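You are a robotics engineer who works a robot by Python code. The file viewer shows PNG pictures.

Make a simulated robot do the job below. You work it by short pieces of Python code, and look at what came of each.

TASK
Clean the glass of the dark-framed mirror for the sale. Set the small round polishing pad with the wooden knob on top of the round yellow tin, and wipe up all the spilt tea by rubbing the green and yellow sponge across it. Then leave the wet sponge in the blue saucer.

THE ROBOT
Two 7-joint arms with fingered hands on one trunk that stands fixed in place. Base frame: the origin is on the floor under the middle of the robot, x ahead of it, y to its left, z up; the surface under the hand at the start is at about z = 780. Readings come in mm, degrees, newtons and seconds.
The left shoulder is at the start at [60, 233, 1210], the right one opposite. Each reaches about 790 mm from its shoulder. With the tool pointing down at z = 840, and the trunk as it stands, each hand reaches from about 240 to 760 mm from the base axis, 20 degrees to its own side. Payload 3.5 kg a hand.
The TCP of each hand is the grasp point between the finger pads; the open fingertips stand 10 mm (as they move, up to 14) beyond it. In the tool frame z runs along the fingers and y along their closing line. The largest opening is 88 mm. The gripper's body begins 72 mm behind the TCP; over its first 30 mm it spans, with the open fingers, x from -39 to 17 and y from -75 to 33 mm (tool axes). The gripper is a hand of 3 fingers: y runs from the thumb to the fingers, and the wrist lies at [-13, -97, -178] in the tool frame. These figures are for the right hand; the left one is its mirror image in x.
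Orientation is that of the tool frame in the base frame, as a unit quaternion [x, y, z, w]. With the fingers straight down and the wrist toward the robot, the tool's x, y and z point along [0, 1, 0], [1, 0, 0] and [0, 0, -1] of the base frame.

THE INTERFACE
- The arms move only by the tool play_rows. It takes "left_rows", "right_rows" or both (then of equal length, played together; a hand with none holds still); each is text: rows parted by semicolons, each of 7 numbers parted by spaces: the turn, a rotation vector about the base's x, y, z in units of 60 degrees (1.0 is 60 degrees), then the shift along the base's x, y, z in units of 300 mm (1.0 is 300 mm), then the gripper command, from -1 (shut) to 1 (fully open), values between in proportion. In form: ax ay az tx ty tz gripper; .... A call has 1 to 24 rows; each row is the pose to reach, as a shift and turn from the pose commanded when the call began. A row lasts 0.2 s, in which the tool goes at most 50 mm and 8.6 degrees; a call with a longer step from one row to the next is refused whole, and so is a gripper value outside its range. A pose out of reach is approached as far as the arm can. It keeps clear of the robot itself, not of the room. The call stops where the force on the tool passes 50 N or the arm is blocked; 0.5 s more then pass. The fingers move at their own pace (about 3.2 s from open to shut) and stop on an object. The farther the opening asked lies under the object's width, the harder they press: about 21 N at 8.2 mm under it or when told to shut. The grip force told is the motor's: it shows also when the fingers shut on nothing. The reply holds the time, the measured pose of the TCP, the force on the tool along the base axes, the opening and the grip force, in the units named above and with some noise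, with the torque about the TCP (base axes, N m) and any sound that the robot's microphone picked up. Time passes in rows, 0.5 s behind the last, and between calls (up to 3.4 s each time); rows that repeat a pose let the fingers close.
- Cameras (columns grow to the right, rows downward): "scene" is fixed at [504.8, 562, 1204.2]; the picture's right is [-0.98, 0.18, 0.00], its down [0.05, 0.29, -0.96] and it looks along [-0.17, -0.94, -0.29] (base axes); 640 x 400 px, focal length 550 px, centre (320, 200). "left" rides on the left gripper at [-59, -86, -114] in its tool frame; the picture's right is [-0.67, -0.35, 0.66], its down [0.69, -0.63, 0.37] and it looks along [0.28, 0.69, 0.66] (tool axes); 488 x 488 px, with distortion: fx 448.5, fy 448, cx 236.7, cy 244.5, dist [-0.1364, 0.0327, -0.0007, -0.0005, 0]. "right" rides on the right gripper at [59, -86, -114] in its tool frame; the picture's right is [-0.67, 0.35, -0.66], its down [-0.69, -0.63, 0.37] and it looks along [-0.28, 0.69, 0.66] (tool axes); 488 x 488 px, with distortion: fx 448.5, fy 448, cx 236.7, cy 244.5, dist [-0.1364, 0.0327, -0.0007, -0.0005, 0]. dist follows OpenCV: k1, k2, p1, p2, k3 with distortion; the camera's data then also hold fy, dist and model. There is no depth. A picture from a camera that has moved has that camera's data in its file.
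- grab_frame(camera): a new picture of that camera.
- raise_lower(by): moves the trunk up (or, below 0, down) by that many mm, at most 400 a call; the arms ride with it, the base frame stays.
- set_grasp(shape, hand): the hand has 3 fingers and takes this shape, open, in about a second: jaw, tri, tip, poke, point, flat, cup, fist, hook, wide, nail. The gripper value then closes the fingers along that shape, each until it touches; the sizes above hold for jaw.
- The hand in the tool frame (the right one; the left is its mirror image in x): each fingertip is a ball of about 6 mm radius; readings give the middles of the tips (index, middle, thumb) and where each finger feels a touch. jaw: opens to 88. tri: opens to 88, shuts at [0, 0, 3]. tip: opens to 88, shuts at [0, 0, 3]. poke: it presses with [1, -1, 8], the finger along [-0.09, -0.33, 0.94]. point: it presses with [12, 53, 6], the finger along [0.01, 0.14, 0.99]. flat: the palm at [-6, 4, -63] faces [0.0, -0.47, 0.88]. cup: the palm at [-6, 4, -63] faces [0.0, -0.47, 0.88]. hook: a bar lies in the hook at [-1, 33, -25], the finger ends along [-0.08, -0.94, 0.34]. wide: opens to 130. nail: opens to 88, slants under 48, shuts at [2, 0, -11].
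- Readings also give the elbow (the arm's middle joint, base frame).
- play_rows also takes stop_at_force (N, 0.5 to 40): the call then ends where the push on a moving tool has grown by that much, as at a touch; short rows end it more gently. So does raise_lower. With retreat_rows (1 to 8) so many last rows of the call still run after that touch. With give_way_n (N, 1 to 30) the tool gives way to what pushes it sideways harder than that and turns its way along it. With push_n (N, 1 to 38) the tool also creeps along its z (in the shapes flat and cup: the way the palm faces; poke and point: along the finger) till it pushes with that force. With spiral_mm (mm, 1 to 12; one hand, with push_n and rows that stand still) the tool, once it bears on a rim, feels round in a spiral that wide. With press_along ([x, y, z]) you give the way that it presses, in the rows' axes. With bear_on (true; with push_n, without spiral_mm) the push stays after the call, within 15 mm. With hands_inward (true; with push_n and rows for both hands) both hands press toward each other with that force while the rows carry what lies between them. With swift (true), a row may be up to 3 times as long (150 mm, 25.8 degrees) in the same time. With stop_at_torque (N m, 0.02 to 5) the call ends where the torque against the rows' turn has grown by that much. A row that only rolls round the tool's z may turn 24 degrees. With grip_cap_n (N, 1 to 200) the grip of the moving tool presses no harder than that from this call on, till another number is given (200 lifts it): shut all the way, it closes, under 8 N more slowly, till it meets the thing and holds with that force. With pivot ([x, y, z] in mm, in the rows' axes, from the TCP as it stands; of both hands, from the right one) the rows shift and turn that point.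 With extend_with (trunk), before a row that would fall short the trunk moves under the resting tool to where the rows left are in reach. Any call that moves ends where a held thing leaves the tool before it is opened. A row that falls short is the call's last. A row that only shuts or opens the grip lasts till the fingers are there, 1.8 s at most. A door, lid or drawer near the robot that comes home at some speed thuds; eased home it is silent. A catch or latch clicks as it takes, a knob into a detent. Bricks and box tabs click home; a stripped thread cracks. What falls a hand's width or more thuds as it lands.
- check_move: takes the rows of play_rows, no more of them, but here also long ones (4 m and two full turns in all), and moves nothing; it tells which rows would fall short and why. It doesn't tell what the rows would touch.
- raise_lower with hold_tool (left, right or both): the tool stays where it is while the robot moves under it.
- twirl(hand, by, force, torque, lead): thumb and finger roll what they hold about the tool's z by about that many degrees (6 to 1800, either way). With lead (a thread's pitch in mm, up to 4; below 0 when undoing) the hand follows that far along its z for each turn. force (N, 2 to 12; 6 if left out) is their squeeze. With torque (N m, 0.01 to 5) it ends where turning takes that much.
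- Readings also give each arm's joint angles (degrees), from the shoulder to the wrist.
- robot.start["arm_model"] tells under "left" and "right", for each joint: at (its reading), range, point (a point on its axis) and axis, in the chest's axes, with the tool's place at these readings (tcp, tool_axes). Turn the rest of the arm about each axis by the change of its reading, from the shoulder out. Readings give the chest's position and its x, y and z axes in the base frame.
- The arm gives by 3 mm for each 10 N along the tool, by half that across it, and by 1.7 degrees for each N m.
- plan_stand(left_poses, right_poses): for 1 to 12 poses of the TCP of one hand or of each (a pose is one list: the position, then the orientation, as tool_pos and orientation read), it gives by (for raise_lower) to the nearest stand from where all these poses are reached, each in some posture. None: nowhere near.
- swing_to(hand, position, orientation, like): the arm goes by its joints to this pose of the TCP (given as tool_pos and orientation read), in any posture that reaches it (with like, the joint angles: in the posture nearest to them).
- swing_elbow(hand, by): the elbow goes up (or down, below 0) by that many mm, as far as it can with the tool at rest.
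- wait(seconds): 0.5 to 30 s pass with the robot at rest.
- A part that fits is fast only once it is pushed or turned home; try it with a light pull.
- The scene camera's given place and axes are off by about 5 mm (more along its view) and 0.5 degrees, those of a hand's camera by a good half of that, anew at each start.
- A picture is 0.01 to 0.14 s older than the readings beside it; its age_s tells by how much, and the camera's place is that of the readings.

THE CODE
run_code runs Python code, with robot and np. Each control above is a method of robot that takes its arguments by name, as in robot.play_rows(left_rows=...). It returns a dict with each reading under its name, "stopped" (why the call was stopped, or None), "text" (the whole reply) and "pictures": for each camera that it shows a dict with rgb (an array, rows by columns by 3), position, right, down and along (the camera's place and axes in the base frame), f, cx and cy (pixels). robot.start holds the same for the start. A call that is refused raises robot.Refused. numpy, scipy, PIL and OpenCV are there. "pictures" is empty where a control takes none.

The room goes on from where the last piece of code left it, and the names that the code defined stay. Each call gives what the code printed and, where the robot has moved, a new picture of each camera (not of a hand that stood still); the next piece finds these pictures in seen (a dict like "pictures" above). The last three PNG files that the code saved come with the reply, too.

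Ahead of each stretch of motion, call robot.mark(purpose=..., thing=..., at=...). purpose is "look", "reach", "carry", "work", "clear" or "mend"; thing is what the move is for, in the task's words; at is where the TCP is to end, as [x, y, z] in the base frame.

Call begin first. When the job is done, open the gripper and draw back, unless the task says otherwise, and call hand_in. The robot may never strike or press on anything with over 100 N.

Request:
begin()

```text
The code runs in /workdir/runs/start0.
clock: 0.0
left_tool_pos: [552.7, -95.8, 1115.8]
left_orientation: [0.707, 0.707, 0.0, -0.001]
left_contact_force: [0.7, 0.4, 0.8]
left_torque: [0.03, 0.03, 0.04]
left_finger_gap: 87.9
left_gripper_force: 0.1
left_shape: jaw
left_fingertips: [[-4.7, 49.2, 1.9], [8.8, 49.9, 3.1], [0.0, -50.0, 1.0]]
left_joint angles: [102.4, 17.0, -65.1, 71.3, 92.5, -108.1, 107.7]
left_elbow: [353.6, 185.4, 1247.7]
right_tool_pos: [324.6, -399.0, 1033.1]
right_orientation: [0.707, 0.707, 0.0, -0.001]
right_contact_force: [0.5, -1.0, 0.6]
right_torque: [-0.01, -0.02, -0.02]
right_finger_gap: 87.8
right_gripper_force: 0.0
right_shape: jaw
right_fingertips: [[5.3, 49.0, 1.7], [-9.0, 49.9, 3.0], [0.2, -50.3, 1.4]]
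right_joint angles: [15.8, 146.9, -42.6, 141.4, 42.3, -7.9, 93.6]
right_elbow: [38.0, -421.5, 1429.7]
trunk travel left (down, up): [-267.0, 187.0]
chest position: [1.1, -2.2, 1192.9]
chest axes: [[0.9954, -0.0001, -0.0962], [0.0002, 1.0, 0.0016], [0.0962, -0.0016, 0.9954]]
at 0 s; pictures: scene, right, left
```

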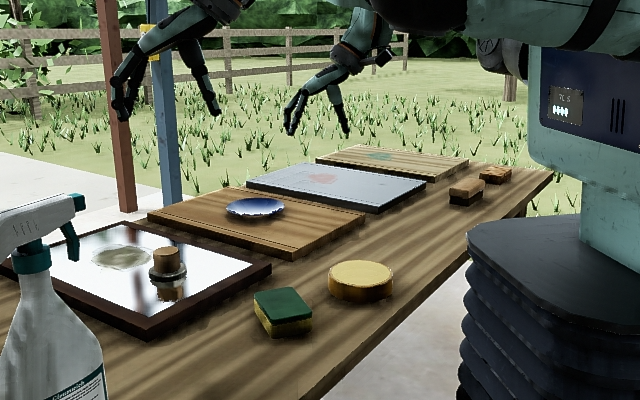

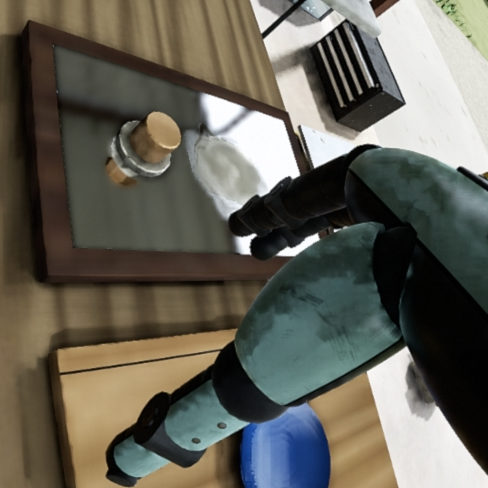

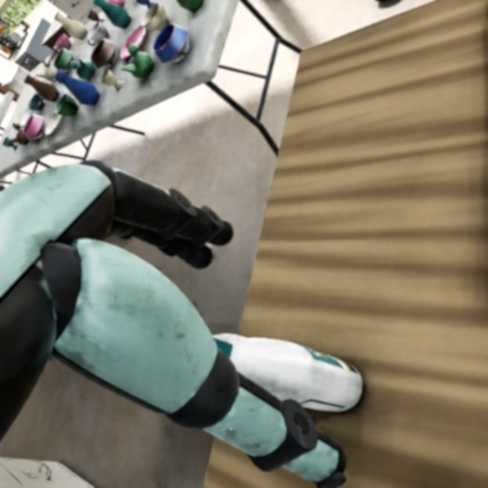

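```python
from PIL import Image
import cv2
S=robot.start
for k,v in S.items():
    if k not in('pictures','text'): print(k,v)
for n,p in S['pictures'].items():
    print(n,{k:v for k,v in p.items() if k!='rgb'})
    Image.fromarray(np.array(p['rgb']).astype(np.uint8)).resize((p['rgb'].shape[1]*2,p['rgb'].shape[0]*2),Image.LANCZOS).save(f'{n}0.png')
```

```text
stopped None
clock 0.0
left_tool_pos [552.7, -95.8, 1115.8]
left_orientation [0.707, 0.707, 0.0, -0.001]
left_contact_force [0.7, 0.4, 0.8]
left_torque [0.03, 0.03, 0.04]
left_finger_gap 87.9
left_gripper_force 0.1
left_shape jaw
left_fingertips [[-4.7, 49.2, 1.9], [8.8, 49.9, 3.1], [0.0, -50.0, 1.0]]
left_joint angles [102.4, 17.0, -65.1, 71.3, 92.5, -108.1, 107.7]
left_elbow [353.6, 185.4, 1247.7]
right_tool_pos [324.6, -399.0, 1033.1]
right_orientation [0.707, 0.707, 0.0, -0.001]
right_contact_force [0.5, -1.0, 0.6]
right_torque [-0.01, -0.02, -0.02]
right_finger_gap 87.8
right_gripper_force 0.0
right_shape jaw
right_fingertips [[5.3, 49.0, 1.7], [-9.0, 49.9, 3.0], [0.2, -50.3, 1.4]]
right_joint angles [15.8, 146.9, -42.6, 141.4, 42.3, -7.9, 93.6]
right_elbow [38.0, -421.5, 1429.7]
trunk travel left (down, up) [-267.0, 187.0]
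chest position [1.1, -2.2, 1192.9]
chest axes [[0.9954, -0.0001, -0.0962], [0.0002, 1.0, 0.0016], [0.0962, -0.0016, 0.9954]]
arm_model {'left': {'at': [102.41, 17.02, -65.12, 71.27, 92.54, -108.09, 107.74], 'range': [[-66.0, 170.0], [-23.0, 147.0], [-147.0, 147.0], [2.0, 144.0], [-164.0, 164.0], [-164.0, 164.0], [-172.0, 172.0]], 'point': [[37.2, 174.9, 0.7], [56.6, 235.2, 23.8], [144.7, 229.2, 42.5], [347.8, 186.8, 89.7], [396.0, 106.6, 111.1], [439.7, -79.3, 147.1], [476.9, -79.4, 106.6]], 'axis': [[0.0005, -0.9558, -0.294], [-0.2171, -0.2871, 0.933], [-0.9762, 0.0661, -0.2068], [0.196, -0.1416, -0.9703], [-0.225, 0.9566, -0.185], [-0.9457, 0.2637, -0.19], [-0.6764, 0.0015, 0.7365]], 'slides': [False, False, False, False, False, False, False], 'tcp': [553.4, -92.4, -20.5], 'tool_axes': [[0.0002, 1.0, -0.0019], [0.9953, 0.0, 0.097], [0.097, -0.0019, -0.9953]]}, 'right': {'at': [15.84, 146.89, -42.56, 141.39, 42.34, -7.92, 93.64], 'range': [[-66.0, 170.0], [-23.0, 147.0], [-147.0, 147.0], [2.0, 144.0], [-164.0, 164.0], [-164.0, 164.0], [-172.0, 172.0]], 'point': [[37.1, -171.1, 1.3], [42.5, -238.3, 2.1], [26.6, -288.1, 75.7], [14.0, -419.0, 243.0], [91.2, -429.5, 187.0], [221.2, -406.5, 44.4], [258.4, -406.5, 3.8]], 'axis': [[-0.0008, -0.9549, 0.2971], [-0.9614, -0.0809, -0.2629], [-0.1763, -0.5521, 0.8149], [0.4948, 0.6659, 0.5583], [0.6688, 0.1183, -0.7339], [0.9748, 0.0558, 0.2158], [0.6763, -0.001, -0.7367]], 'slides': [False, False, False, False, False, False, False], 'tcp': [334.8, -394.0, -123.3], 'tool_axes': [[-0.0004, 1.0, -0.0017], [0.9953, 0.0006, 0.0967], [0.0967, -0.0016, -0.9953]]}}
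scene {'position': array([ 504.8,  562. , 1204.2]), 'right': array([-0.9833,  0.1819,  0.    ]), 'down': array([ 0.0529,  0.2861, -0.9567]), 'along': array([-0.174 , -0.9408, -0.291 ]), 'f': 549.5, 'cx': 320.0, 'cy': 200.0, 'age_s': 0.02}
right {'position': array([ 240.4, -337.8, 1147.3]), 'right': array([ 0.3506, -0.6706,  0.6538]), 'down': array([-0.6302, -0.6853, -0.365 ]), 'along': array([ 0.6928, -0.2839, -0.6628]), 'f': 448.5, 'cx': 236.7, 'cy': 244.5, 'fy': 448.0, 'dist': array([-0.1364,  0.0327, -0.0007, -0.0005,  0.    ]), 'model': 'radial', 'age_s': 0.049}
left {'position': array([ 465.9, -155.3, 1228.4]), 'right': array([-0.3509, -0.6691, -0.6551]), 'down': array([-0.6305,  0.6861, -0.3631]), 'along': array([ 0.6924,  0.2857, -0.6626]), 'f': 448.5, 'cx': 236.7, 'cy': 244.5, 'fy': 448.0, 'dist': array([-0.1364,  0.0327, -0.0007, -0.0005,  0.    ]), 'model': 'radial', 'age_s': 0.05}
at 0 s; pictures: scene0.png, right0.png, left0.png
```

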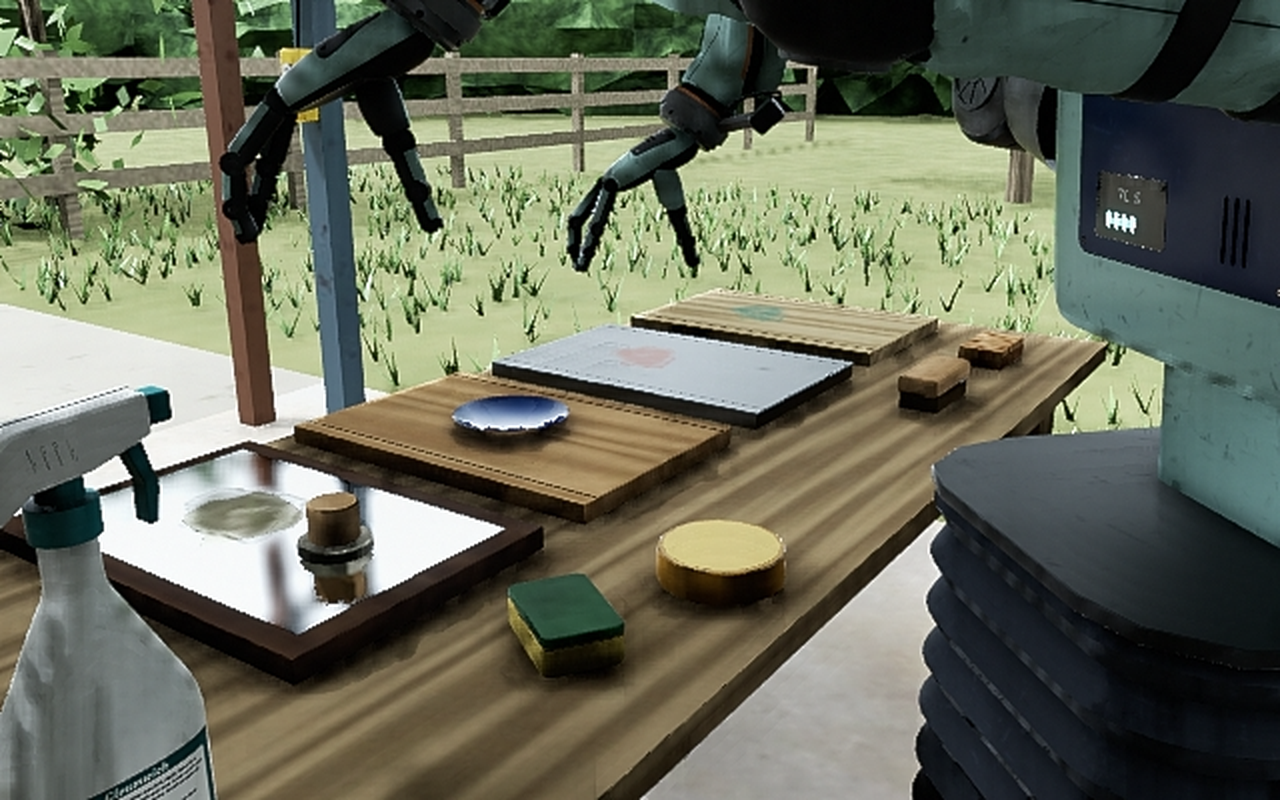

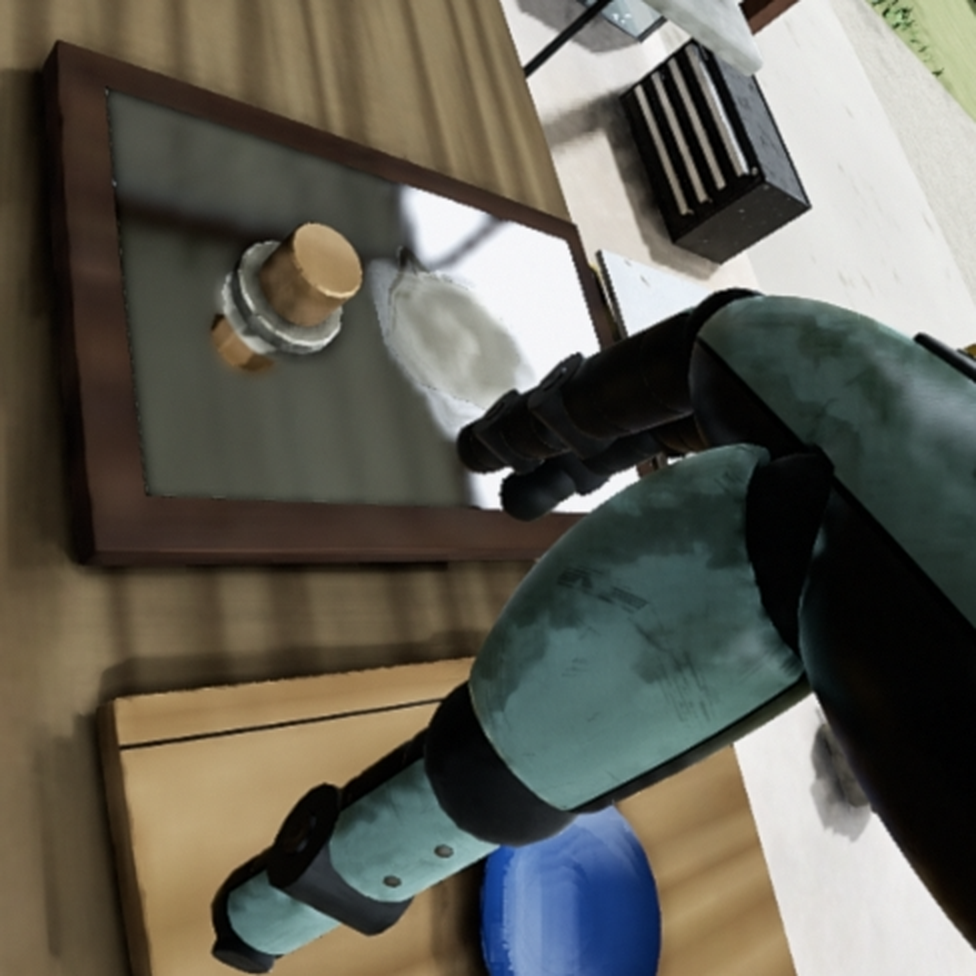

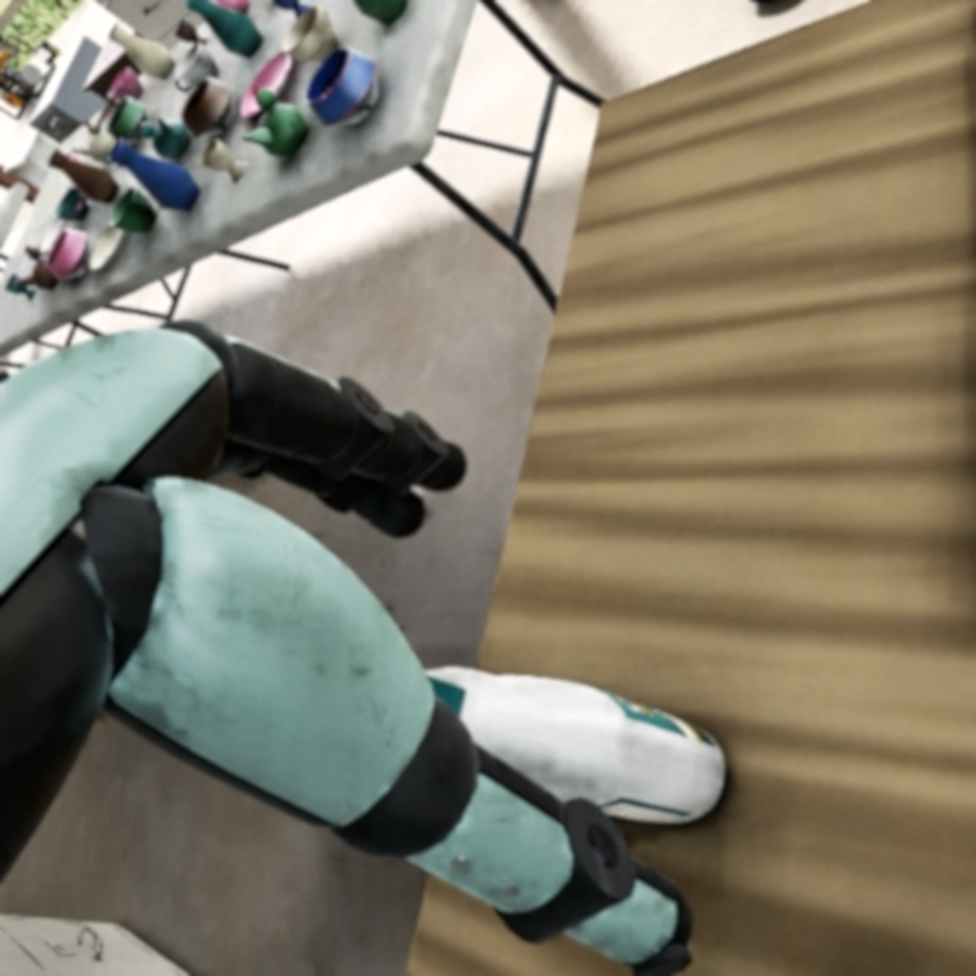

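```python
def ray(p,u,v):
    f=p['f'];fy=p.get('fy',f)
    if 'dist' in p and p['dist'] is not None:
        K=np.array([[f,0,p['cx']],[0,fy,p['cy']],[0,0,1]])
        xy=cv2.undistortPointsIter(np.array([[[u,v]]],float),K,np.array(p['dist'],float),None,None,(3,100,1e-9))[0,0]
    else: xy=((u-p['cx'])/f,(v-p['cy'])/fy)
    d=np.array(p['along'])+xy[0]*np.array(p['right'])+xy[1]*np.array(p['down'])
    return np.array(p['position'],float),d/np.linalg.norm(d)
def onz(p,u,v,z):
    o,d=ray(p,u,v);return o+d*(z-o[2])/d[2]
def tri(*obs):
    A=np.zeros((3,3));b=np.zeros(3);rs=[]
    for p,u,v in obs:
        o,d=ray(p,u,v);M=np.eye(3)-np.outer(d,d);A+=M;b+=M@o;rs.append((o,M))
    x=np.linalg.solve(A,b)
    return x.round(1),[round(float(np.linalg.norm(M@(x-o))),1) for o,M in rs]
def proj(p,X):
    X=np.atleast_2d(np.array(X,float))-p['position']
    c=np.stack([X@p['right'],X@p['down'],X@p['along']],1)
    f=p['f'];fy=p.get('fy',f)
    K=np.array([[f,0,p['cx']],[0,fy,p['cy']],[0,0,1]])
    d=np.array(p['dist'],float) if 'dist' in p else np.zeros(5)
    return cv2.projectPoints(c,np.zeros(3),np.zeros(3),K,d)[0][:,0]
def crop(p,u0,v0,u1,v1,name,s=6,grid=10):
    im=np.array(p['rgb']).astype(np.uint8)[v0:v1,u0:u1]
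    im=cv2.resize(im,None,fx=s,fy=s,interpolation=cv2.INTER_CUBIC)
    im=np.ascontiguousarray(im)
    if grid:
        for u in range((u0//grid+1)*grid,u1,grid):
            x=int((u-u0+.5)*s);cv2.line(im,(x,0),(x,8),(255,0,0),1)
            if u%(2*grid)==0: cv2.putText(im,str(u),(x-12,20),0,.4,(255,0,0),1)
        for v in range((v0//grid+1)*grid,v1,grid):
            y=int((v-v0+.5)*s);cv2.line(im,(0,y),(8,y),(255,0,0),1)
            if v%(2*grid)==0: cv2.putText(im,str(v),(10,y+4),0,.4,(255,0,0),1)
    Image.fromarray(im).save(name)
np.set_printoptions(precision=1,suppress=True)
P0=S['pictures'];sc=P0['scene'];r0=P0['right'];l0=P0['left']
h=lambda u,v:(u/2-.25,v/2-.25)
for nm,a,b in [('knobtop',(333,501),(327,260)),('glass near-left',(297,635),(107,89)),('glass near-right',(505,527),(146,495)),('glass far-left',(20,510),(567,241)),('frame NL',(293,657),(57,41)),('frame NR',(542,528),(95,550)),('board NL',(585,505),(116,699))]:
    print(nm,tri((sc,*h(*a)),(r0,*h(*b))))
for nm,a in [('sponge',(565,608)),('tin',(721,546)),('saucer',(510,413)),('tea',(243,514)),('glassFR',(243,448))]:
    for z in(780,800,815): print(nm,z,onz(sc,*h(*a),z))
crop(sc,230,240,410,350,'a.png',7)
crop(sc,70,210,290,345,'b.png',6)
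crop(r0,90,90,290,240,'c.png',6)
```

```text
knobtop (array([ 600.6, -336.7,  848. ]), [4.7, 4.7])
glass near-left (array([ 619. , -192.2,  802.8]), [3.4, 3.4])
glass near-right (array([ 455. , -353.6,  806.5]), [4.6, 4.6])
glass far-left (array([ 887.8, -454.4,  807.6]), [10.3, 10.3])
frame NL (array([ 617.4, -157.9,  803.6]), [4.1, 4.1])
frame NR (array([ 421.7, -353.7,  803.1]), [4.7, 4.7])
board NL (array([ 377.4, -397.3,  805.3]), [3.7, 3.7])
sponge 780 [ 418.  -246.8  780. ]
sponge 800 [ 422.1 -208.7  800. ]
sponge 815 [ 425.2 -180.1  815. ]
tin 780 [ 262.  -341.5  780. ]
tin 800 [ 273.5 -298.9  800. ]
tin 815 [ 282.1 -267.   815. ]
saucer 780 [ 425.2 -785.8  780. ]
saucer 800 [ 429.  -722.2  800. ]
saucer 815 [ 431.8 -674.6  815. ]
tea 780 [ 708.4 -501.3  780. ]
tea 800 [ 698.8 -451.1  800. ]
tea 815 [ 691.6 -413.5  815. ]
glassFR 780 [ 739.6 -707.   780. ]
glassFR 800 [ 728.5 -647.2  800. ]
glassFR 815 [ 720.2 -602.3  815. ]
at 0 s; pictures: a.png, b.png, c.png
```

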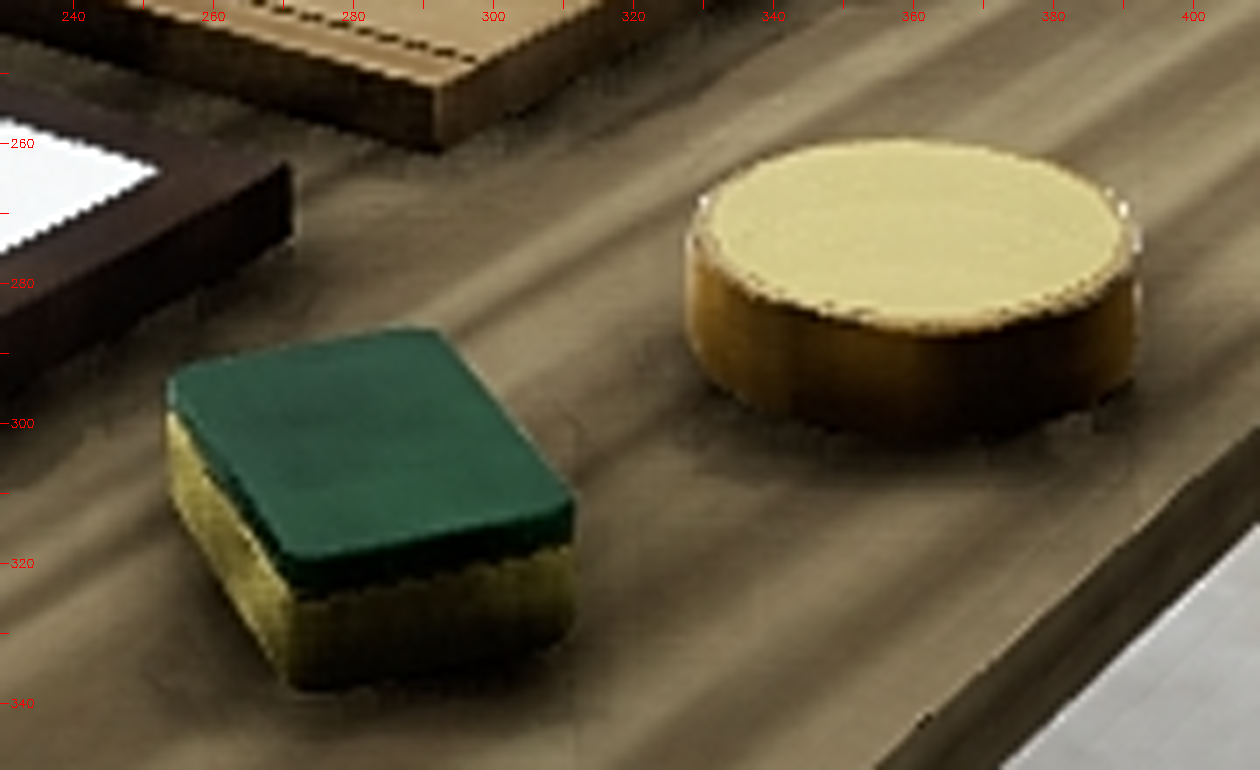

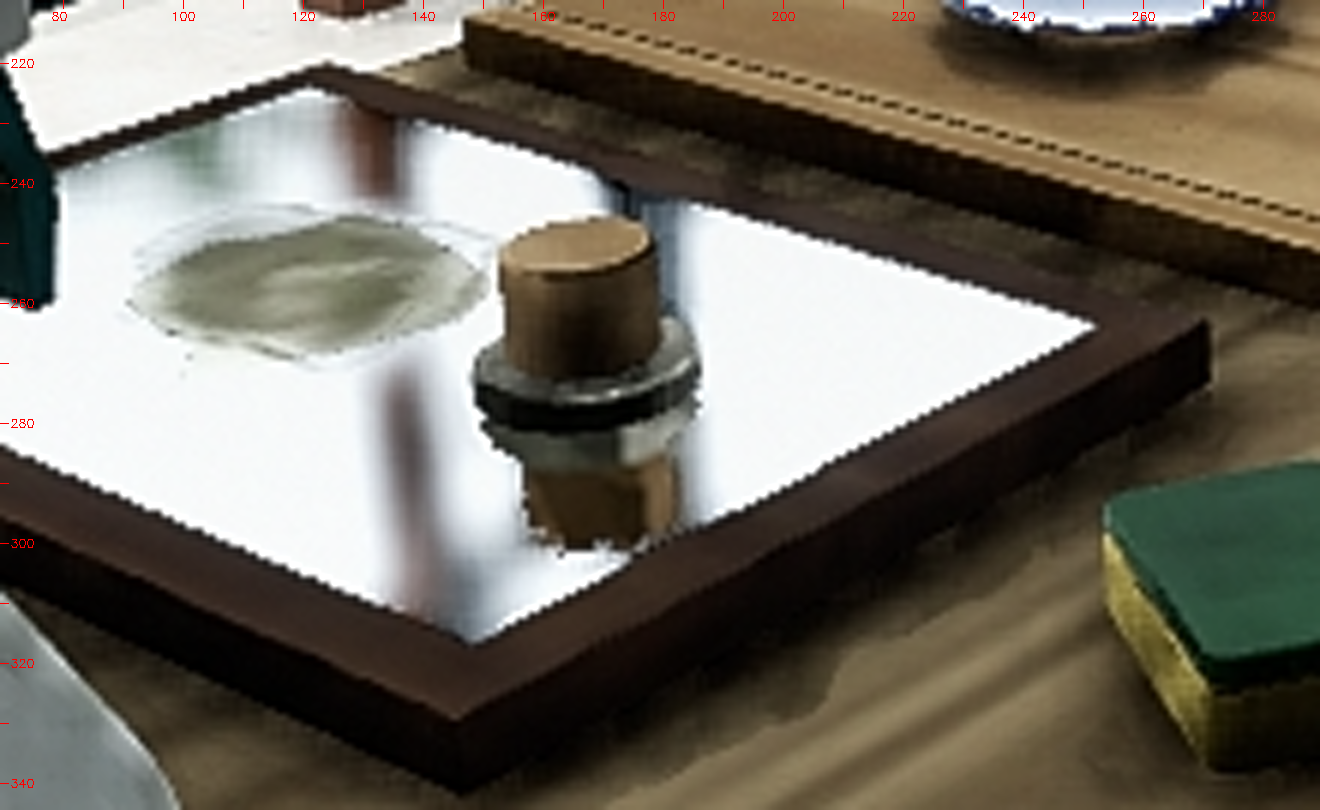

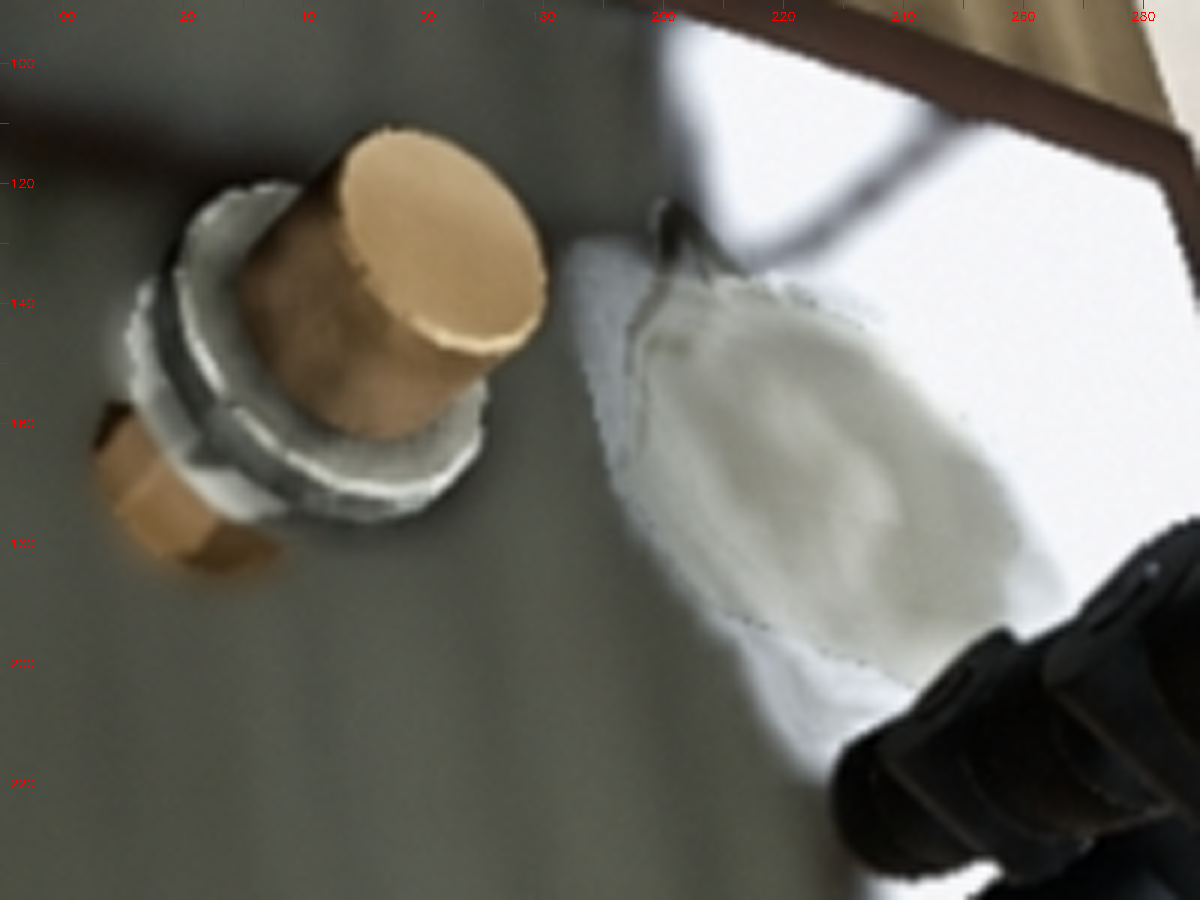

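```python
from scipy.spatial.transform import Rotation as Rot
def avg(cam,n=6):
    ps=[]
    for i in range(n):
        r=robot.grab_frame(camera=cam); ps.append(r['pictures'][cam])
    p=dict(ps[-1]); p['rgb']=np.mean([np.array(q['rgb'],float) for q in ps],0)
    for k in('position','right','down','along'): p[k]=np.mean([q[k] for q in ps],0)
    return p,r
scA,r=avg('scene'); rA,r=avg('right'); lA,r=avg('left',2)
print(r['text'][:300])
R0=Rot.from_matrix(np.array([[0,1,0],[1,0,0],[0,0,-1.]]).T)
def ori(yaw,pitch=0):
    # pitch>0: fingers lean outward (along the tool's y)
    return Rot.from_euler('z',yaw,degrees=True)*Rot.from_euler('y',-pitch,degrees=True)*R0
def pose(p,yaw,pitch=0): return [float(x) for x in p]+[float(x) for x in ori(yaw,pitch).as_quat()]
for nm,ps in [('knob',[pose([600,-337,830],-15)]),('tin',[pose([280,-277,840],-15)]),('sponge',[pose([424,-190,800],-15)]),('tea',[pose([697,-440,820],-20)]),('teafar',[pose([750,-490,820],-20)]),('teafar45',[pose([750,-490,820],-45)]),('teafar p15',[pose([750,-490,820],-20,15)]),('teafar p30',[pose([750,-490,820],-20,30)]),('saucer',[pose([431,-675,830],-45)])]:
    r=robot.plan_stand(right_poses=ps); print(nm,r['text'])
print('bottle',onz(l0,345,388,780))
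for hn in('left','right'):
    R=Rot.from_quat(S[hn+'_orientation']); T=np.array(S[hn+'_tool_pos'])+R.apply(S[hn+'_fingertips']); print(hn,T,proj(sc,T))
crop(scA,100,70,240,135,'a.png',9); crop(scA,270,90,370,145,'b.png',10); crop(scA,200,180,320,235,'c.png',10)
```

```text
taken
knob by: -100.0
tin by: 100.0
sponge by: 0.0
tea by: -200.0
teafar by: None
teafar45 by: None
teafar p15 by: -200.0
teafar p30 by: -200.0
saucer by: -100.0
bottle [655.5   8.8 780. ]
left [[ 601.9 -100.5 1113.8]
 [ 602.6  -87.  1112.6]
 [ 502.7  -95.8 1114.9]] [[132.4 114.9]
 [130.2 117.7]
 [219.9 112.4]]
right [[ 373.6 -393.7 1031.3]
 [ 374.5 -408.  1030. ]
 [ 274.3 -398.8 1031.8]] [[294.7 135. ]
 [293.1 134.4]
 [348.7 132.5]]
at 0 s; pictures: scene, a.png, b.png, c.png
```

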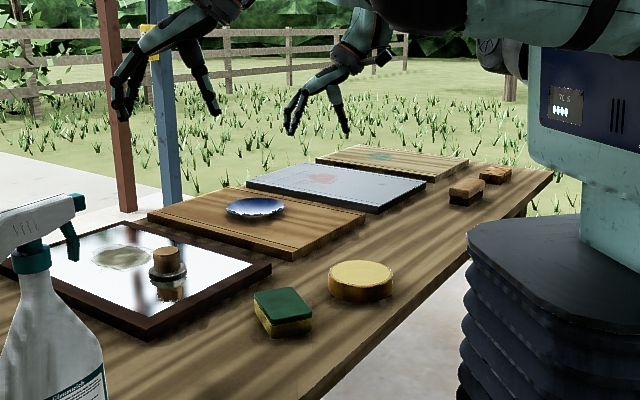

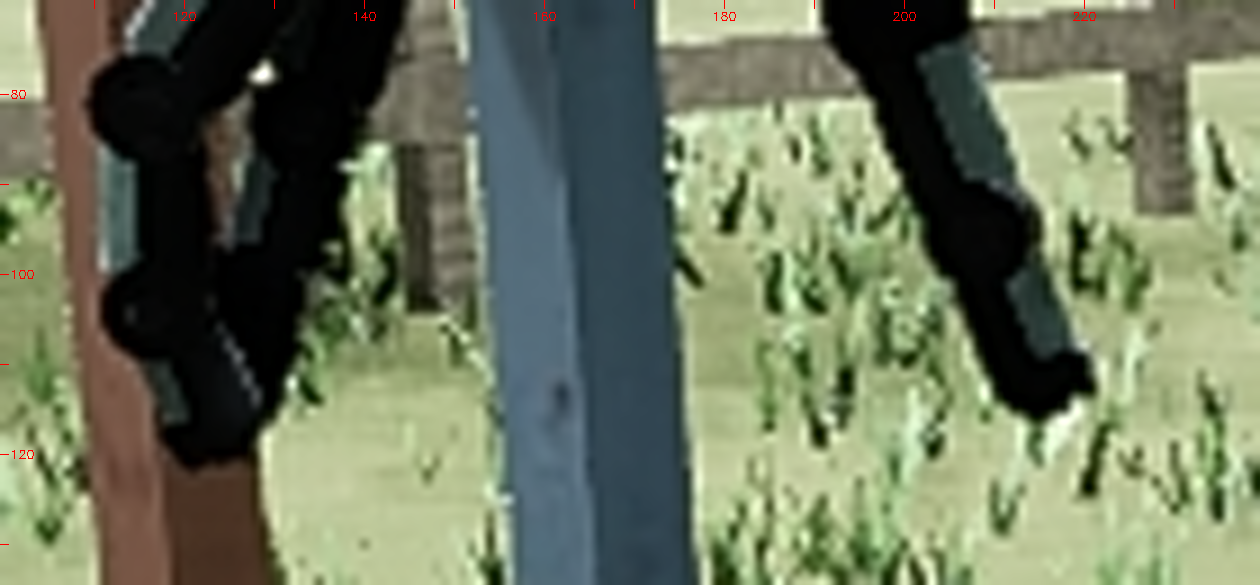

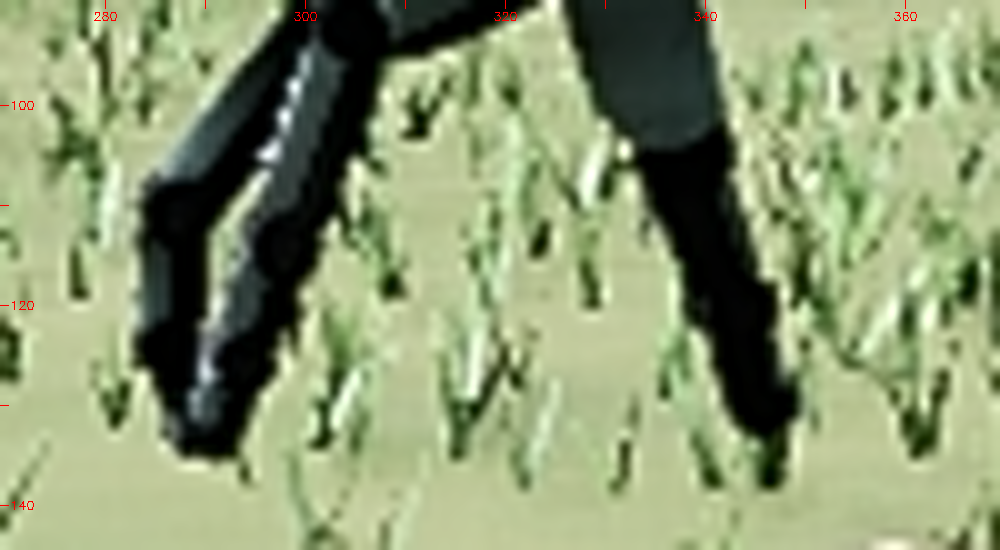

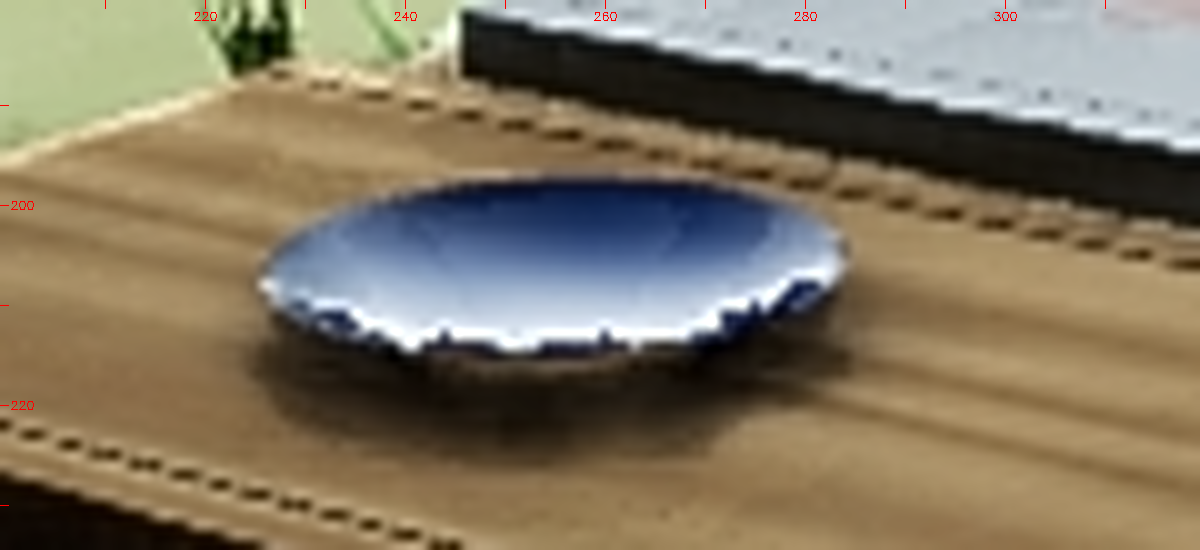

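```python
crop(rA,10,10,170,170,'a.png',7); crop(rA,20,220,180,390,'b.png',7); crop(rA,200,190,350,488,'c.png',4)
R=Rot.from_quat(S['right_orientation']); T=np.array(S['right_tool_pos'])+R.apply(S['right_fingertips']); print(proj(rA,T))
```

```text
[[257.  236.5]
 [277.6 259.5]
 [153.3 473.5]]
at 0 s; pictures: a.png, b.png, c.png
```

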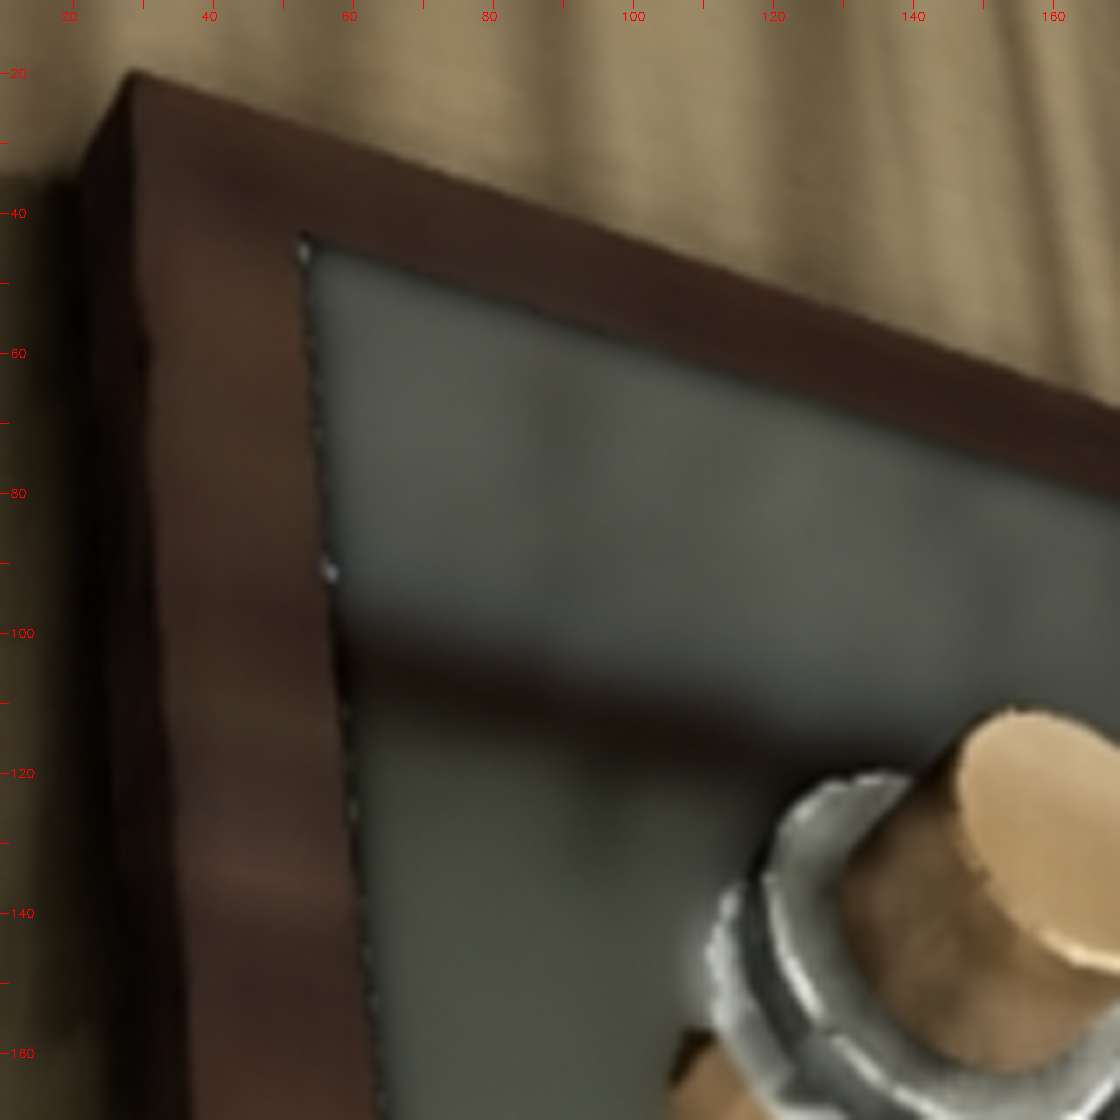

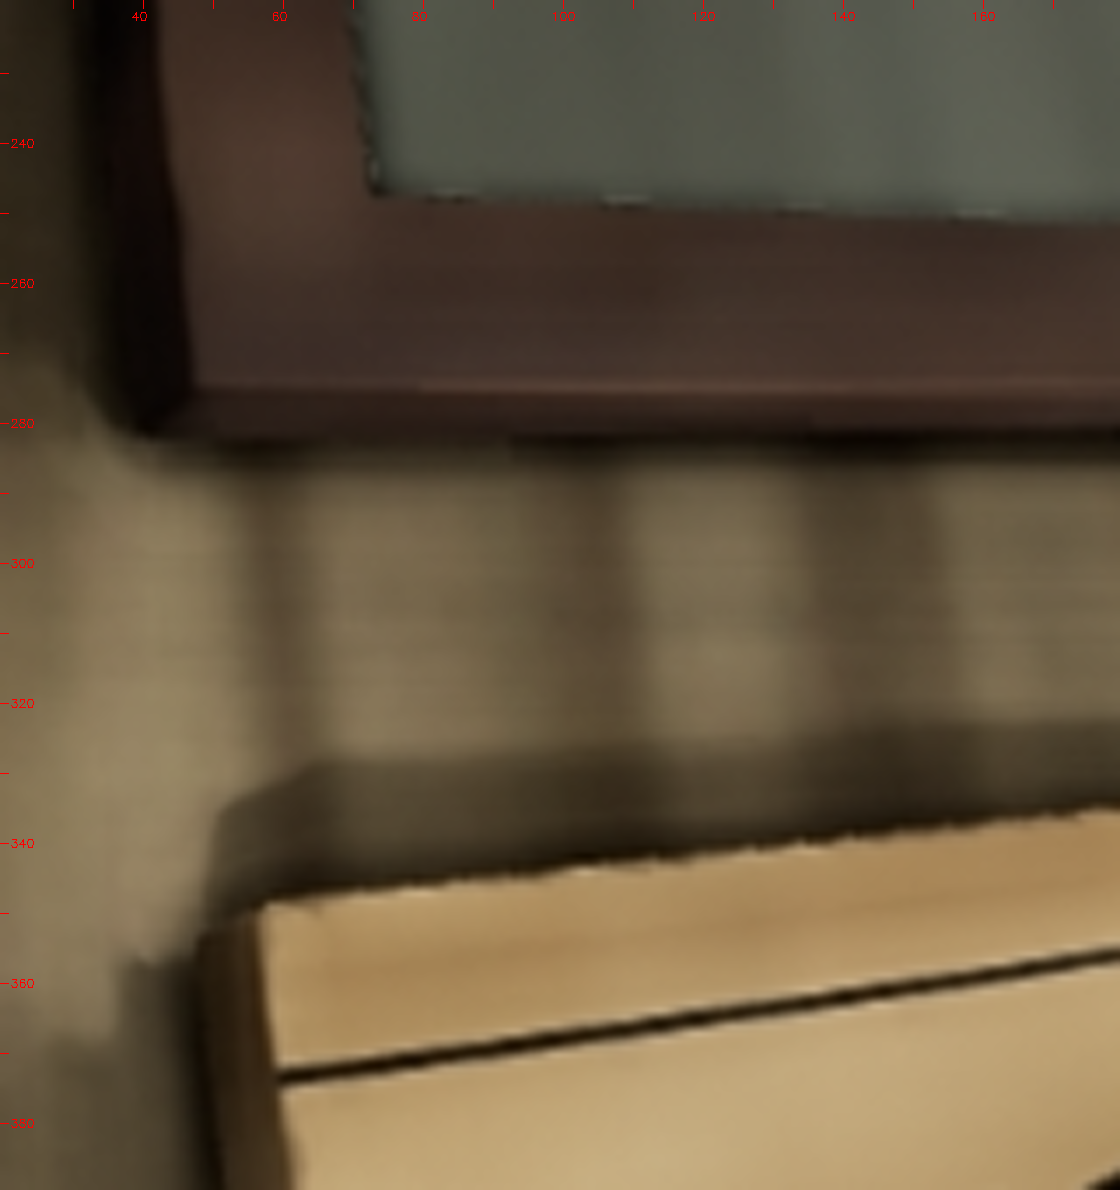

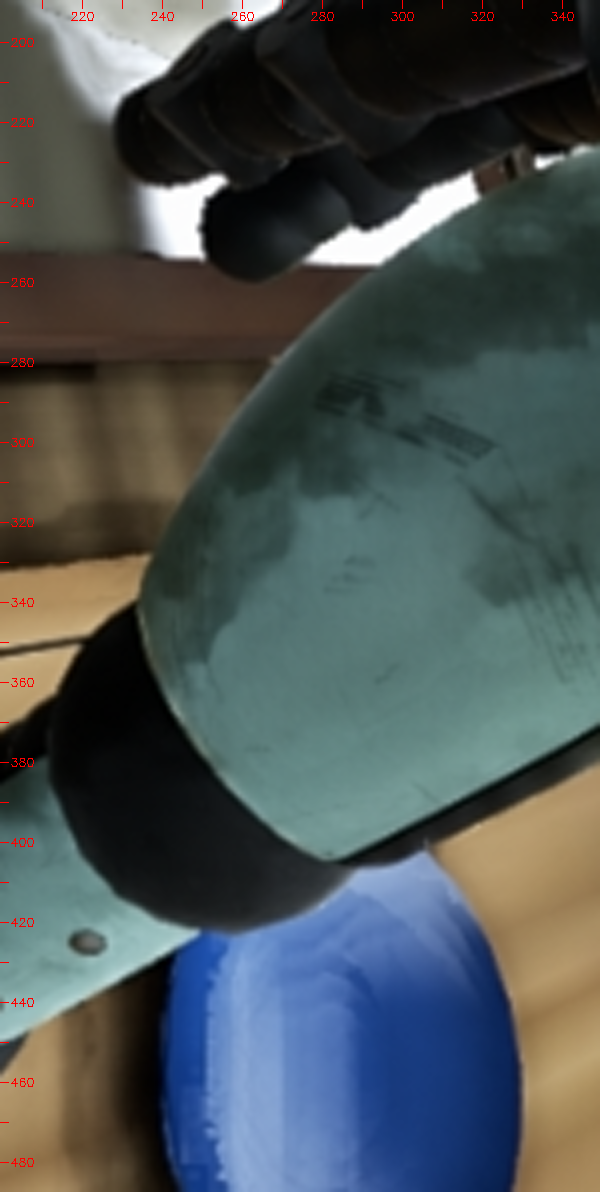

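```python
from scipy.optimize import least_squares
def corr(p,e):
    q=dict(p);A=np.stack([p['right'],p['down'],p['along']],1).astype(float)
    U,_,Vt=np.linalg.svd(A);A=U@Vt
    q['position']=np.array(p['position'],float)+A@e[:3]
    B=A@Rot.from_rotvec(np.radians(e[3:6])).as_matrix()
    q['right'],q['down'],q['along']=B.T
    return q
views={'s':('s',scA),'r0':('r',rA)}
obs=[('s','gNL',148.2,317),('s','gNR',252.3,263.8),('s','gFR',121.5,224),('s','fNL',145.8,329.5),('s','fNLb',146.7,342),('s','fNR',270.8,262.8),('s','fNRb',271.5,273.3),('s','fFR',123.7,219.8),('s','knob',165.7,250.3),('s','bNL',291.9,252.2),
('r0','fNL',28.6,19.5),('r0','gNL',52.8,43.4),('r0','gNR',72.8,247.1),('r0','fNR',47.1,274.8),('r0','bNL',56.5,348.8),('r0','knob',163.3,129.7),('r0','gFL',282.8,119.8),('r0','gFR',319,238.8)]
def tips(r,hn): return np.array(r[hn+'_tool_pos'])+Rot.from_quat(r[hn+'_orientation']).apply(r[hn+'_fingertips'])
TL=tips(S,'left');TR=tips(S,'right')
known=[('s',TL[1],123,116,2.5),('s',TL[2],215.5,111,2.5),('s',TR[:2].mean(0),290.5,132,2),('s',TR[2],346,130,2),('r0',TR[0],241,223,7),('r0',TR[1],263,247,7)]
free={'knob':[600,-337,848],'bNL':[377,-397,805]}
def unpack(x):
    cx,cy,yaw,W,L,zg,b,zf,zt=x[12:21]
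    a=np.array([np.cos(np.radians(yaw)),np.sin(np.radians(yaw)),0]);l=np.array([-a[1],a[0],0]);c=np.array([cx,cy,0]);Z=np.array([0,0,1.])
    pts={}
    for n,sa,sl in[('NL',-1,1),('NR',-1,-1),('FL',1,1),('FR',1,-1)]:
        pts['g'+n]=c+sa*a*L/2+sl*l*W/2+Z*zg
        pts['f'+n]=c+sa*a*(L/2+b)+sl*l*(W/2+b)+Z*zf
        pts['f'+n+'b']=c+sa*a*(L/2+b)+sl*l*(W/2+b)+Z*zt
    for i,n in enumerate(free): pts[n]=x[21+3*i:24+3*i]
    return pts
extra=lambda x,pts:[]
def res(x):
    pts=unpack(x);V={k:corr(p,x[:6] if t=='s' else x[6:12]) for k,(t,p) in views.items()}
    r=[]
    for o in obs:
        k,n,u,v=o[:4]; r+=list((proj(V[k],pts[n])[0]-[u,v])/(o[4] if len(o)>4 else (0.6 if k=='s' else 1.0)))
    for k,X,u,v,s in known: r+=list((proj(V[k],X)[0]-[u,v])/s)
    r+=list(x[:6]/[5,5,9,.5,.5,.5])+list(x[6:12]/[3,3,4,.3,.3,.3])+[(x[20]-780)/3,(x[17]-x[19])/2]
    return np.array(r+list(extra(x,pts)))
def solve():
    global X,PT,ES,ER
    x0=np.r_[np.zeros(12),660,-410,-45,230,370,803,24,803,780,np.ravel(list(free.values()))]
    s=least_squares(res,x0);X=s.x;PT=unpack(X);ES=X[:6];ER=X[6:12]
    sd=np.sqrt(np.diag(np.linalg.inv(s.jac.T@s.jac)))
    with np.printoptions(precision=2): print('cost',s.cost,len(s.fun),'ES',ES,'ER',ER)
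    print('mirror',X[12:21],sd[12:21])
    for i,n in enumerate(free): print(n,PT[n],sd[21+3*i:24+3*i])
    return s
s=solve();print(s.fun)
SC=corr(scA,ES);RC=corr(rA,ER)
ca=lambda x,y:(230+x/7-.5,240+y/7-.5); cb=lambda x,y:(70+x/6-.5,210+y/6-.5); cc=lambda x,y:(90+x/6-.5,90+y/6-.5)
zt=X[20]
print('sponge bottom',onz(SC,*ca(292,694),zt),onz(SC,*ca(580,642),zt))
for z in(808,812,816): print(z,[onz(SC,*ca(*q),z)[:2] for q in[(158,372),(432,321),(585,502),(285,564)]])
print('tin bottom front',onz(SC,*ca(915,442),zt))
for z in(806,810,814): print(z,[onz(SC,*ca(*q),z)[:2] for q in[(915,335),(915,138),(688,236),(1142,236)]])
print('tea s',np.array([onz(SC,*cb(*q),X[17])[:2] for q in[(125,303),(135,255),(200,218),(290,204),(420,215),(495,245),(480,305),(420,345),(320,368),(240,352),(170,335)]]))
print('tea r',np.array([onz(RC,*cc(*q),X[17])[:2] for q in[(670,200),(570,255),(605,450),(720,620),(900,680),(820,780),(1070,600),(965,415),(870,315),(780,280)]]))
print('knob r',np.array([np.linalg.norm(onz(RC,*cc(*q),PT['knob'][2])-PT['knob']) for q in[(400,127),(340,190),(480,355),(547,285)]]))
```

```text
cost 104.24597680367118 62 ES [ 7.55 -2.87  5.38 -0.49 -0.14 -0.12] ER [ 6.55 -0.04 -4.66 -0.99 -0.06  0.12]
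mirror [ 667.  -408.4  -44.6  226.8  369.7  799.    26.   798.1  778.3] [2.5 2.9 0.2 1.6 3.1 2.  0.5 2.  2. ]
knob [ 599.3 -344.3  842.6] [2.2 2.6 2. ]
bNL [ 373.7 -403.8  797.1] [1.9 2.4 2.4]
[ 0.7 -1.2 -2.7  0.7 -0.7  0.8  0.2  0.4  0.8 -0.   0.5  0.6 -0.2 -0.3
 -0.  -0.8  0.1  0.1  1.4  0.6 -3.3 -0.3 -1.6  0.9  1.7 -3.   1.9 -2.
  0.8 -0.6  0.1 -0.1 -2.3 -3.5  2.4 10.5  0.1 -0.7 -0.6 -0.8  0.2 -0.5
  0.1 -0.5  0.1  0.9 -0.1  0.6  1.5 -0.6  0.6 -1.  -0.3 -0.2  2.2 -0.
 -1.2 -3.3 -0.2  0.4 -0.6  0.5]
sponge bottom [ 440.5 -138.6  778.3] [ 378.8 -148.2  778.3]
808 [array([ 461.2, -229.3]), array([ 397.3, -243.9]), array([ 376.7, -153.9]), array([ 441.1, -139.4])]
812 [array([ 461.5, -221.4]), array([ 398.3, -235.8]), array([ 377.9, -146.8]), array([ 441.6, -132.4])]
816 [array([ 461.9, -213.5]), array([ 399.3, -227.7]), array([ 379.1, -139.6]), array([ 442.2, -125.4])]
tin bottom front [ 287.5 -221.4  778.3]
806 [array([ 288.3, -221.1]), array([ 260.3, -330.8]), array([ 329.4, -282.8]), array([ 220.6, -263.3])]
810 [array([ 290.3, -213.3]), array([ 262.7, -321.9]), array([ 331.1, -274.4]), array([ 223.3, -255.1])]
814 [array([ 292.4, -205.5]), array([ 265., -313.]), array([ 332.8, -266. ]), array([ 226.1, -246.9])]
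tea s [[ 743.6 -429.9]
 [ 748.5 -469. ]
 [ 734.2 -497.8]
 [ 707.5 -505.4]
 [ 664.3 -487.9]
 [ 637.5 -457.5]
 [ 636.9 -409.3]
 [ 651.1 -382. ]
 [ 677.7 -370.4]
 [ 702.6 -386.2]
 [ 725.4 -402.6]]
tea r [[ 712.1 -372.1]
 [ 674.8 -364.6]
 [ 640.9 -395.4]
 [ 630.4 -434.4]
 [ 657.5 -473.5]
 [ 618.6 -469.9]
 [ 720.3 -499. ]
 [ 738.6 -453.9]
 [ 737.5 -422.3]
 [ 721.5 -401.4]]
knob r [22.8 20.5 22.3 21.5]
at 0 s; pictures: none, as the robot has not moved
```

```python
obs=[o for o in obs if not(o[0]=='r0' and o[1]=='gFR')]
s=solve();print(s.fun)
SC=corr(scA,ES);RC=corr(rA,ER)
def ps_(p,R): return [float(x) for x in p]+[float(x) for x in R.as_quat()]
def st(*ps):
    return robot.plan_stand(right_poses=list(ps))['text']
for pitch in(0,10,20):
    print('knob',pitch,[(y,st(pose([599,-344,825],y,pitch))) for y in(-30,-12,10)])
    print('tin',pitch,[(y,st(pose([275,-276,832],y,pitch))) for y in(-40,-12,15,40,65,90)])
    print('tea',pitch,[(d,st(pose([692+d*.93,-440-d*.37,818],-20,pitch))) for d in(0,20,40,60,80)])
print('sponge',[(y,st(pose([420,-190,798],y,0))) for y in(-10,12,30,102)])
print('knob+tin',[(y,st(pose([599,-344,825],-12,0),pose([275,-276,832],y,0))) for y in(15,40,65,90)])
print('tea+sponge',st(pose([420,-190,798],12,0),pose([692,-440,818],-20,0)))
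print('all',[(y,st(pose([599,-344,825],-12,0),pose([275,-276,832],y,0),pose([420,-190,798],12,0),pose([692,-440,818],-20,0))) for y in(15,40,65,90)])
```

```text
cost 5.702927946142038 60 ES [ 0.97 -1.72  4.26 -0.34  0.31  0.02] ER [ 4.63  3.3  -1.36 -0.11  0.04 -0.11]
mirror [ 665.2 -408.4  -45.   230.9  371.2  801.7   24.3  800.6  780.4] [2.6 2.9 0.2 1.6 3.1 2.  0.5 2.  2. ]
knob [ 597.7 -341.6  845.7] [2.2 2.6 2. ]
bNL [ 374.1 -402.2  800.5] [1.9 2.4 2.4]
[-0.2 -0.4 -0.4  0.  -0.1  0.5 -0.4 -0.   0.3  0.1  0.6  0.3 -0.1 -0.2
  0.3 -0.3  0.2  0.3 -0.2 -0.1 -0.4  0.  -0.6 -0.3 -0.   0.3  0.7 -0.4
 -0.1  0.1  0.3 -0.2  0.   0.6  0.6 -0.3 -0.2 -0.4 -0.2  0.  -0.4 -0.1
  0.6  0.7  0.5  0.6  0.2 -0.3  0.5 -0.7  0.6  0.   1.5  1.1 -0.3 -0.4
  0.1 -0.4  0.1  0.6]
knob 0 [(-30, 'by: -100.0'), (-12, 'by: -100.0'), (10, 'by: -100.0')]
tin 0 [(-40, 'by: 0.0'), (-12, 'by: 100.0'), (15, 'by: 0.0'), (40, 'by: 0.0'), (65, 'by: 0.0'), (90, 'by: 0.0')]
tea 0 [(0, 'by: -200.0'), (20, 'by: -200.0'), (40, 'by: -200.0'), (60, 'by: None'), (80, 'by: None')]
knob 10 [(-30, 'by: -100.0'), (-12, 'by: -100.0'), (10, 'by: -100.0')]
tin 10 [(-40, 'by: 0.0'), (-12, 'by: 0.0'), (15, 'by: 0.0'), (40, 'by: 0.0'), (65, 'by: 0.0'), (90, 'by: 0.0')]
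tea 10 [(0, 'by: -200.0'), (20, 'by: -200.0'), (40, 'by: -200.0'), (60, 'by: -200.0'), (80, 'by: -200.0')]
knob 20 [(-30, 'by: -100.0'), (-12, 'by: 0.0'), (10, 'by: -100.0')]
tin 20 [(-40, 'by: 0.0'), (-12, 'by: 0.0'), (15, 'by: 0.0'), (40, 'by: 0.0'), (65, 'by: 0.0'), (90, 'by: 0.0')]
tea 20 [(0, 'by: -200.0'), (20, 'by: -200.0'), (40, 'by: -200.0'), (60, 'by: -200.0'), (80, 'by: -200.0')]
sponge [(-10, 'by: 0.0'), (12, 'by: 0.0'), (30, 'by: 0.0'), (102, 'by: 0.0')]
knob+tin [(15, 'by: 0.0'), (40, 'by: 0.0'), (65, 'by: -100.0'), (90, 'by: -100.0')]
tea+sponge by: -100.0
all [(15, 'by: None'), (40, 'by: None'), (65, 'by: -100.0'), (90, 'by: -100.0')]
at 0 s; pictures: scene
```

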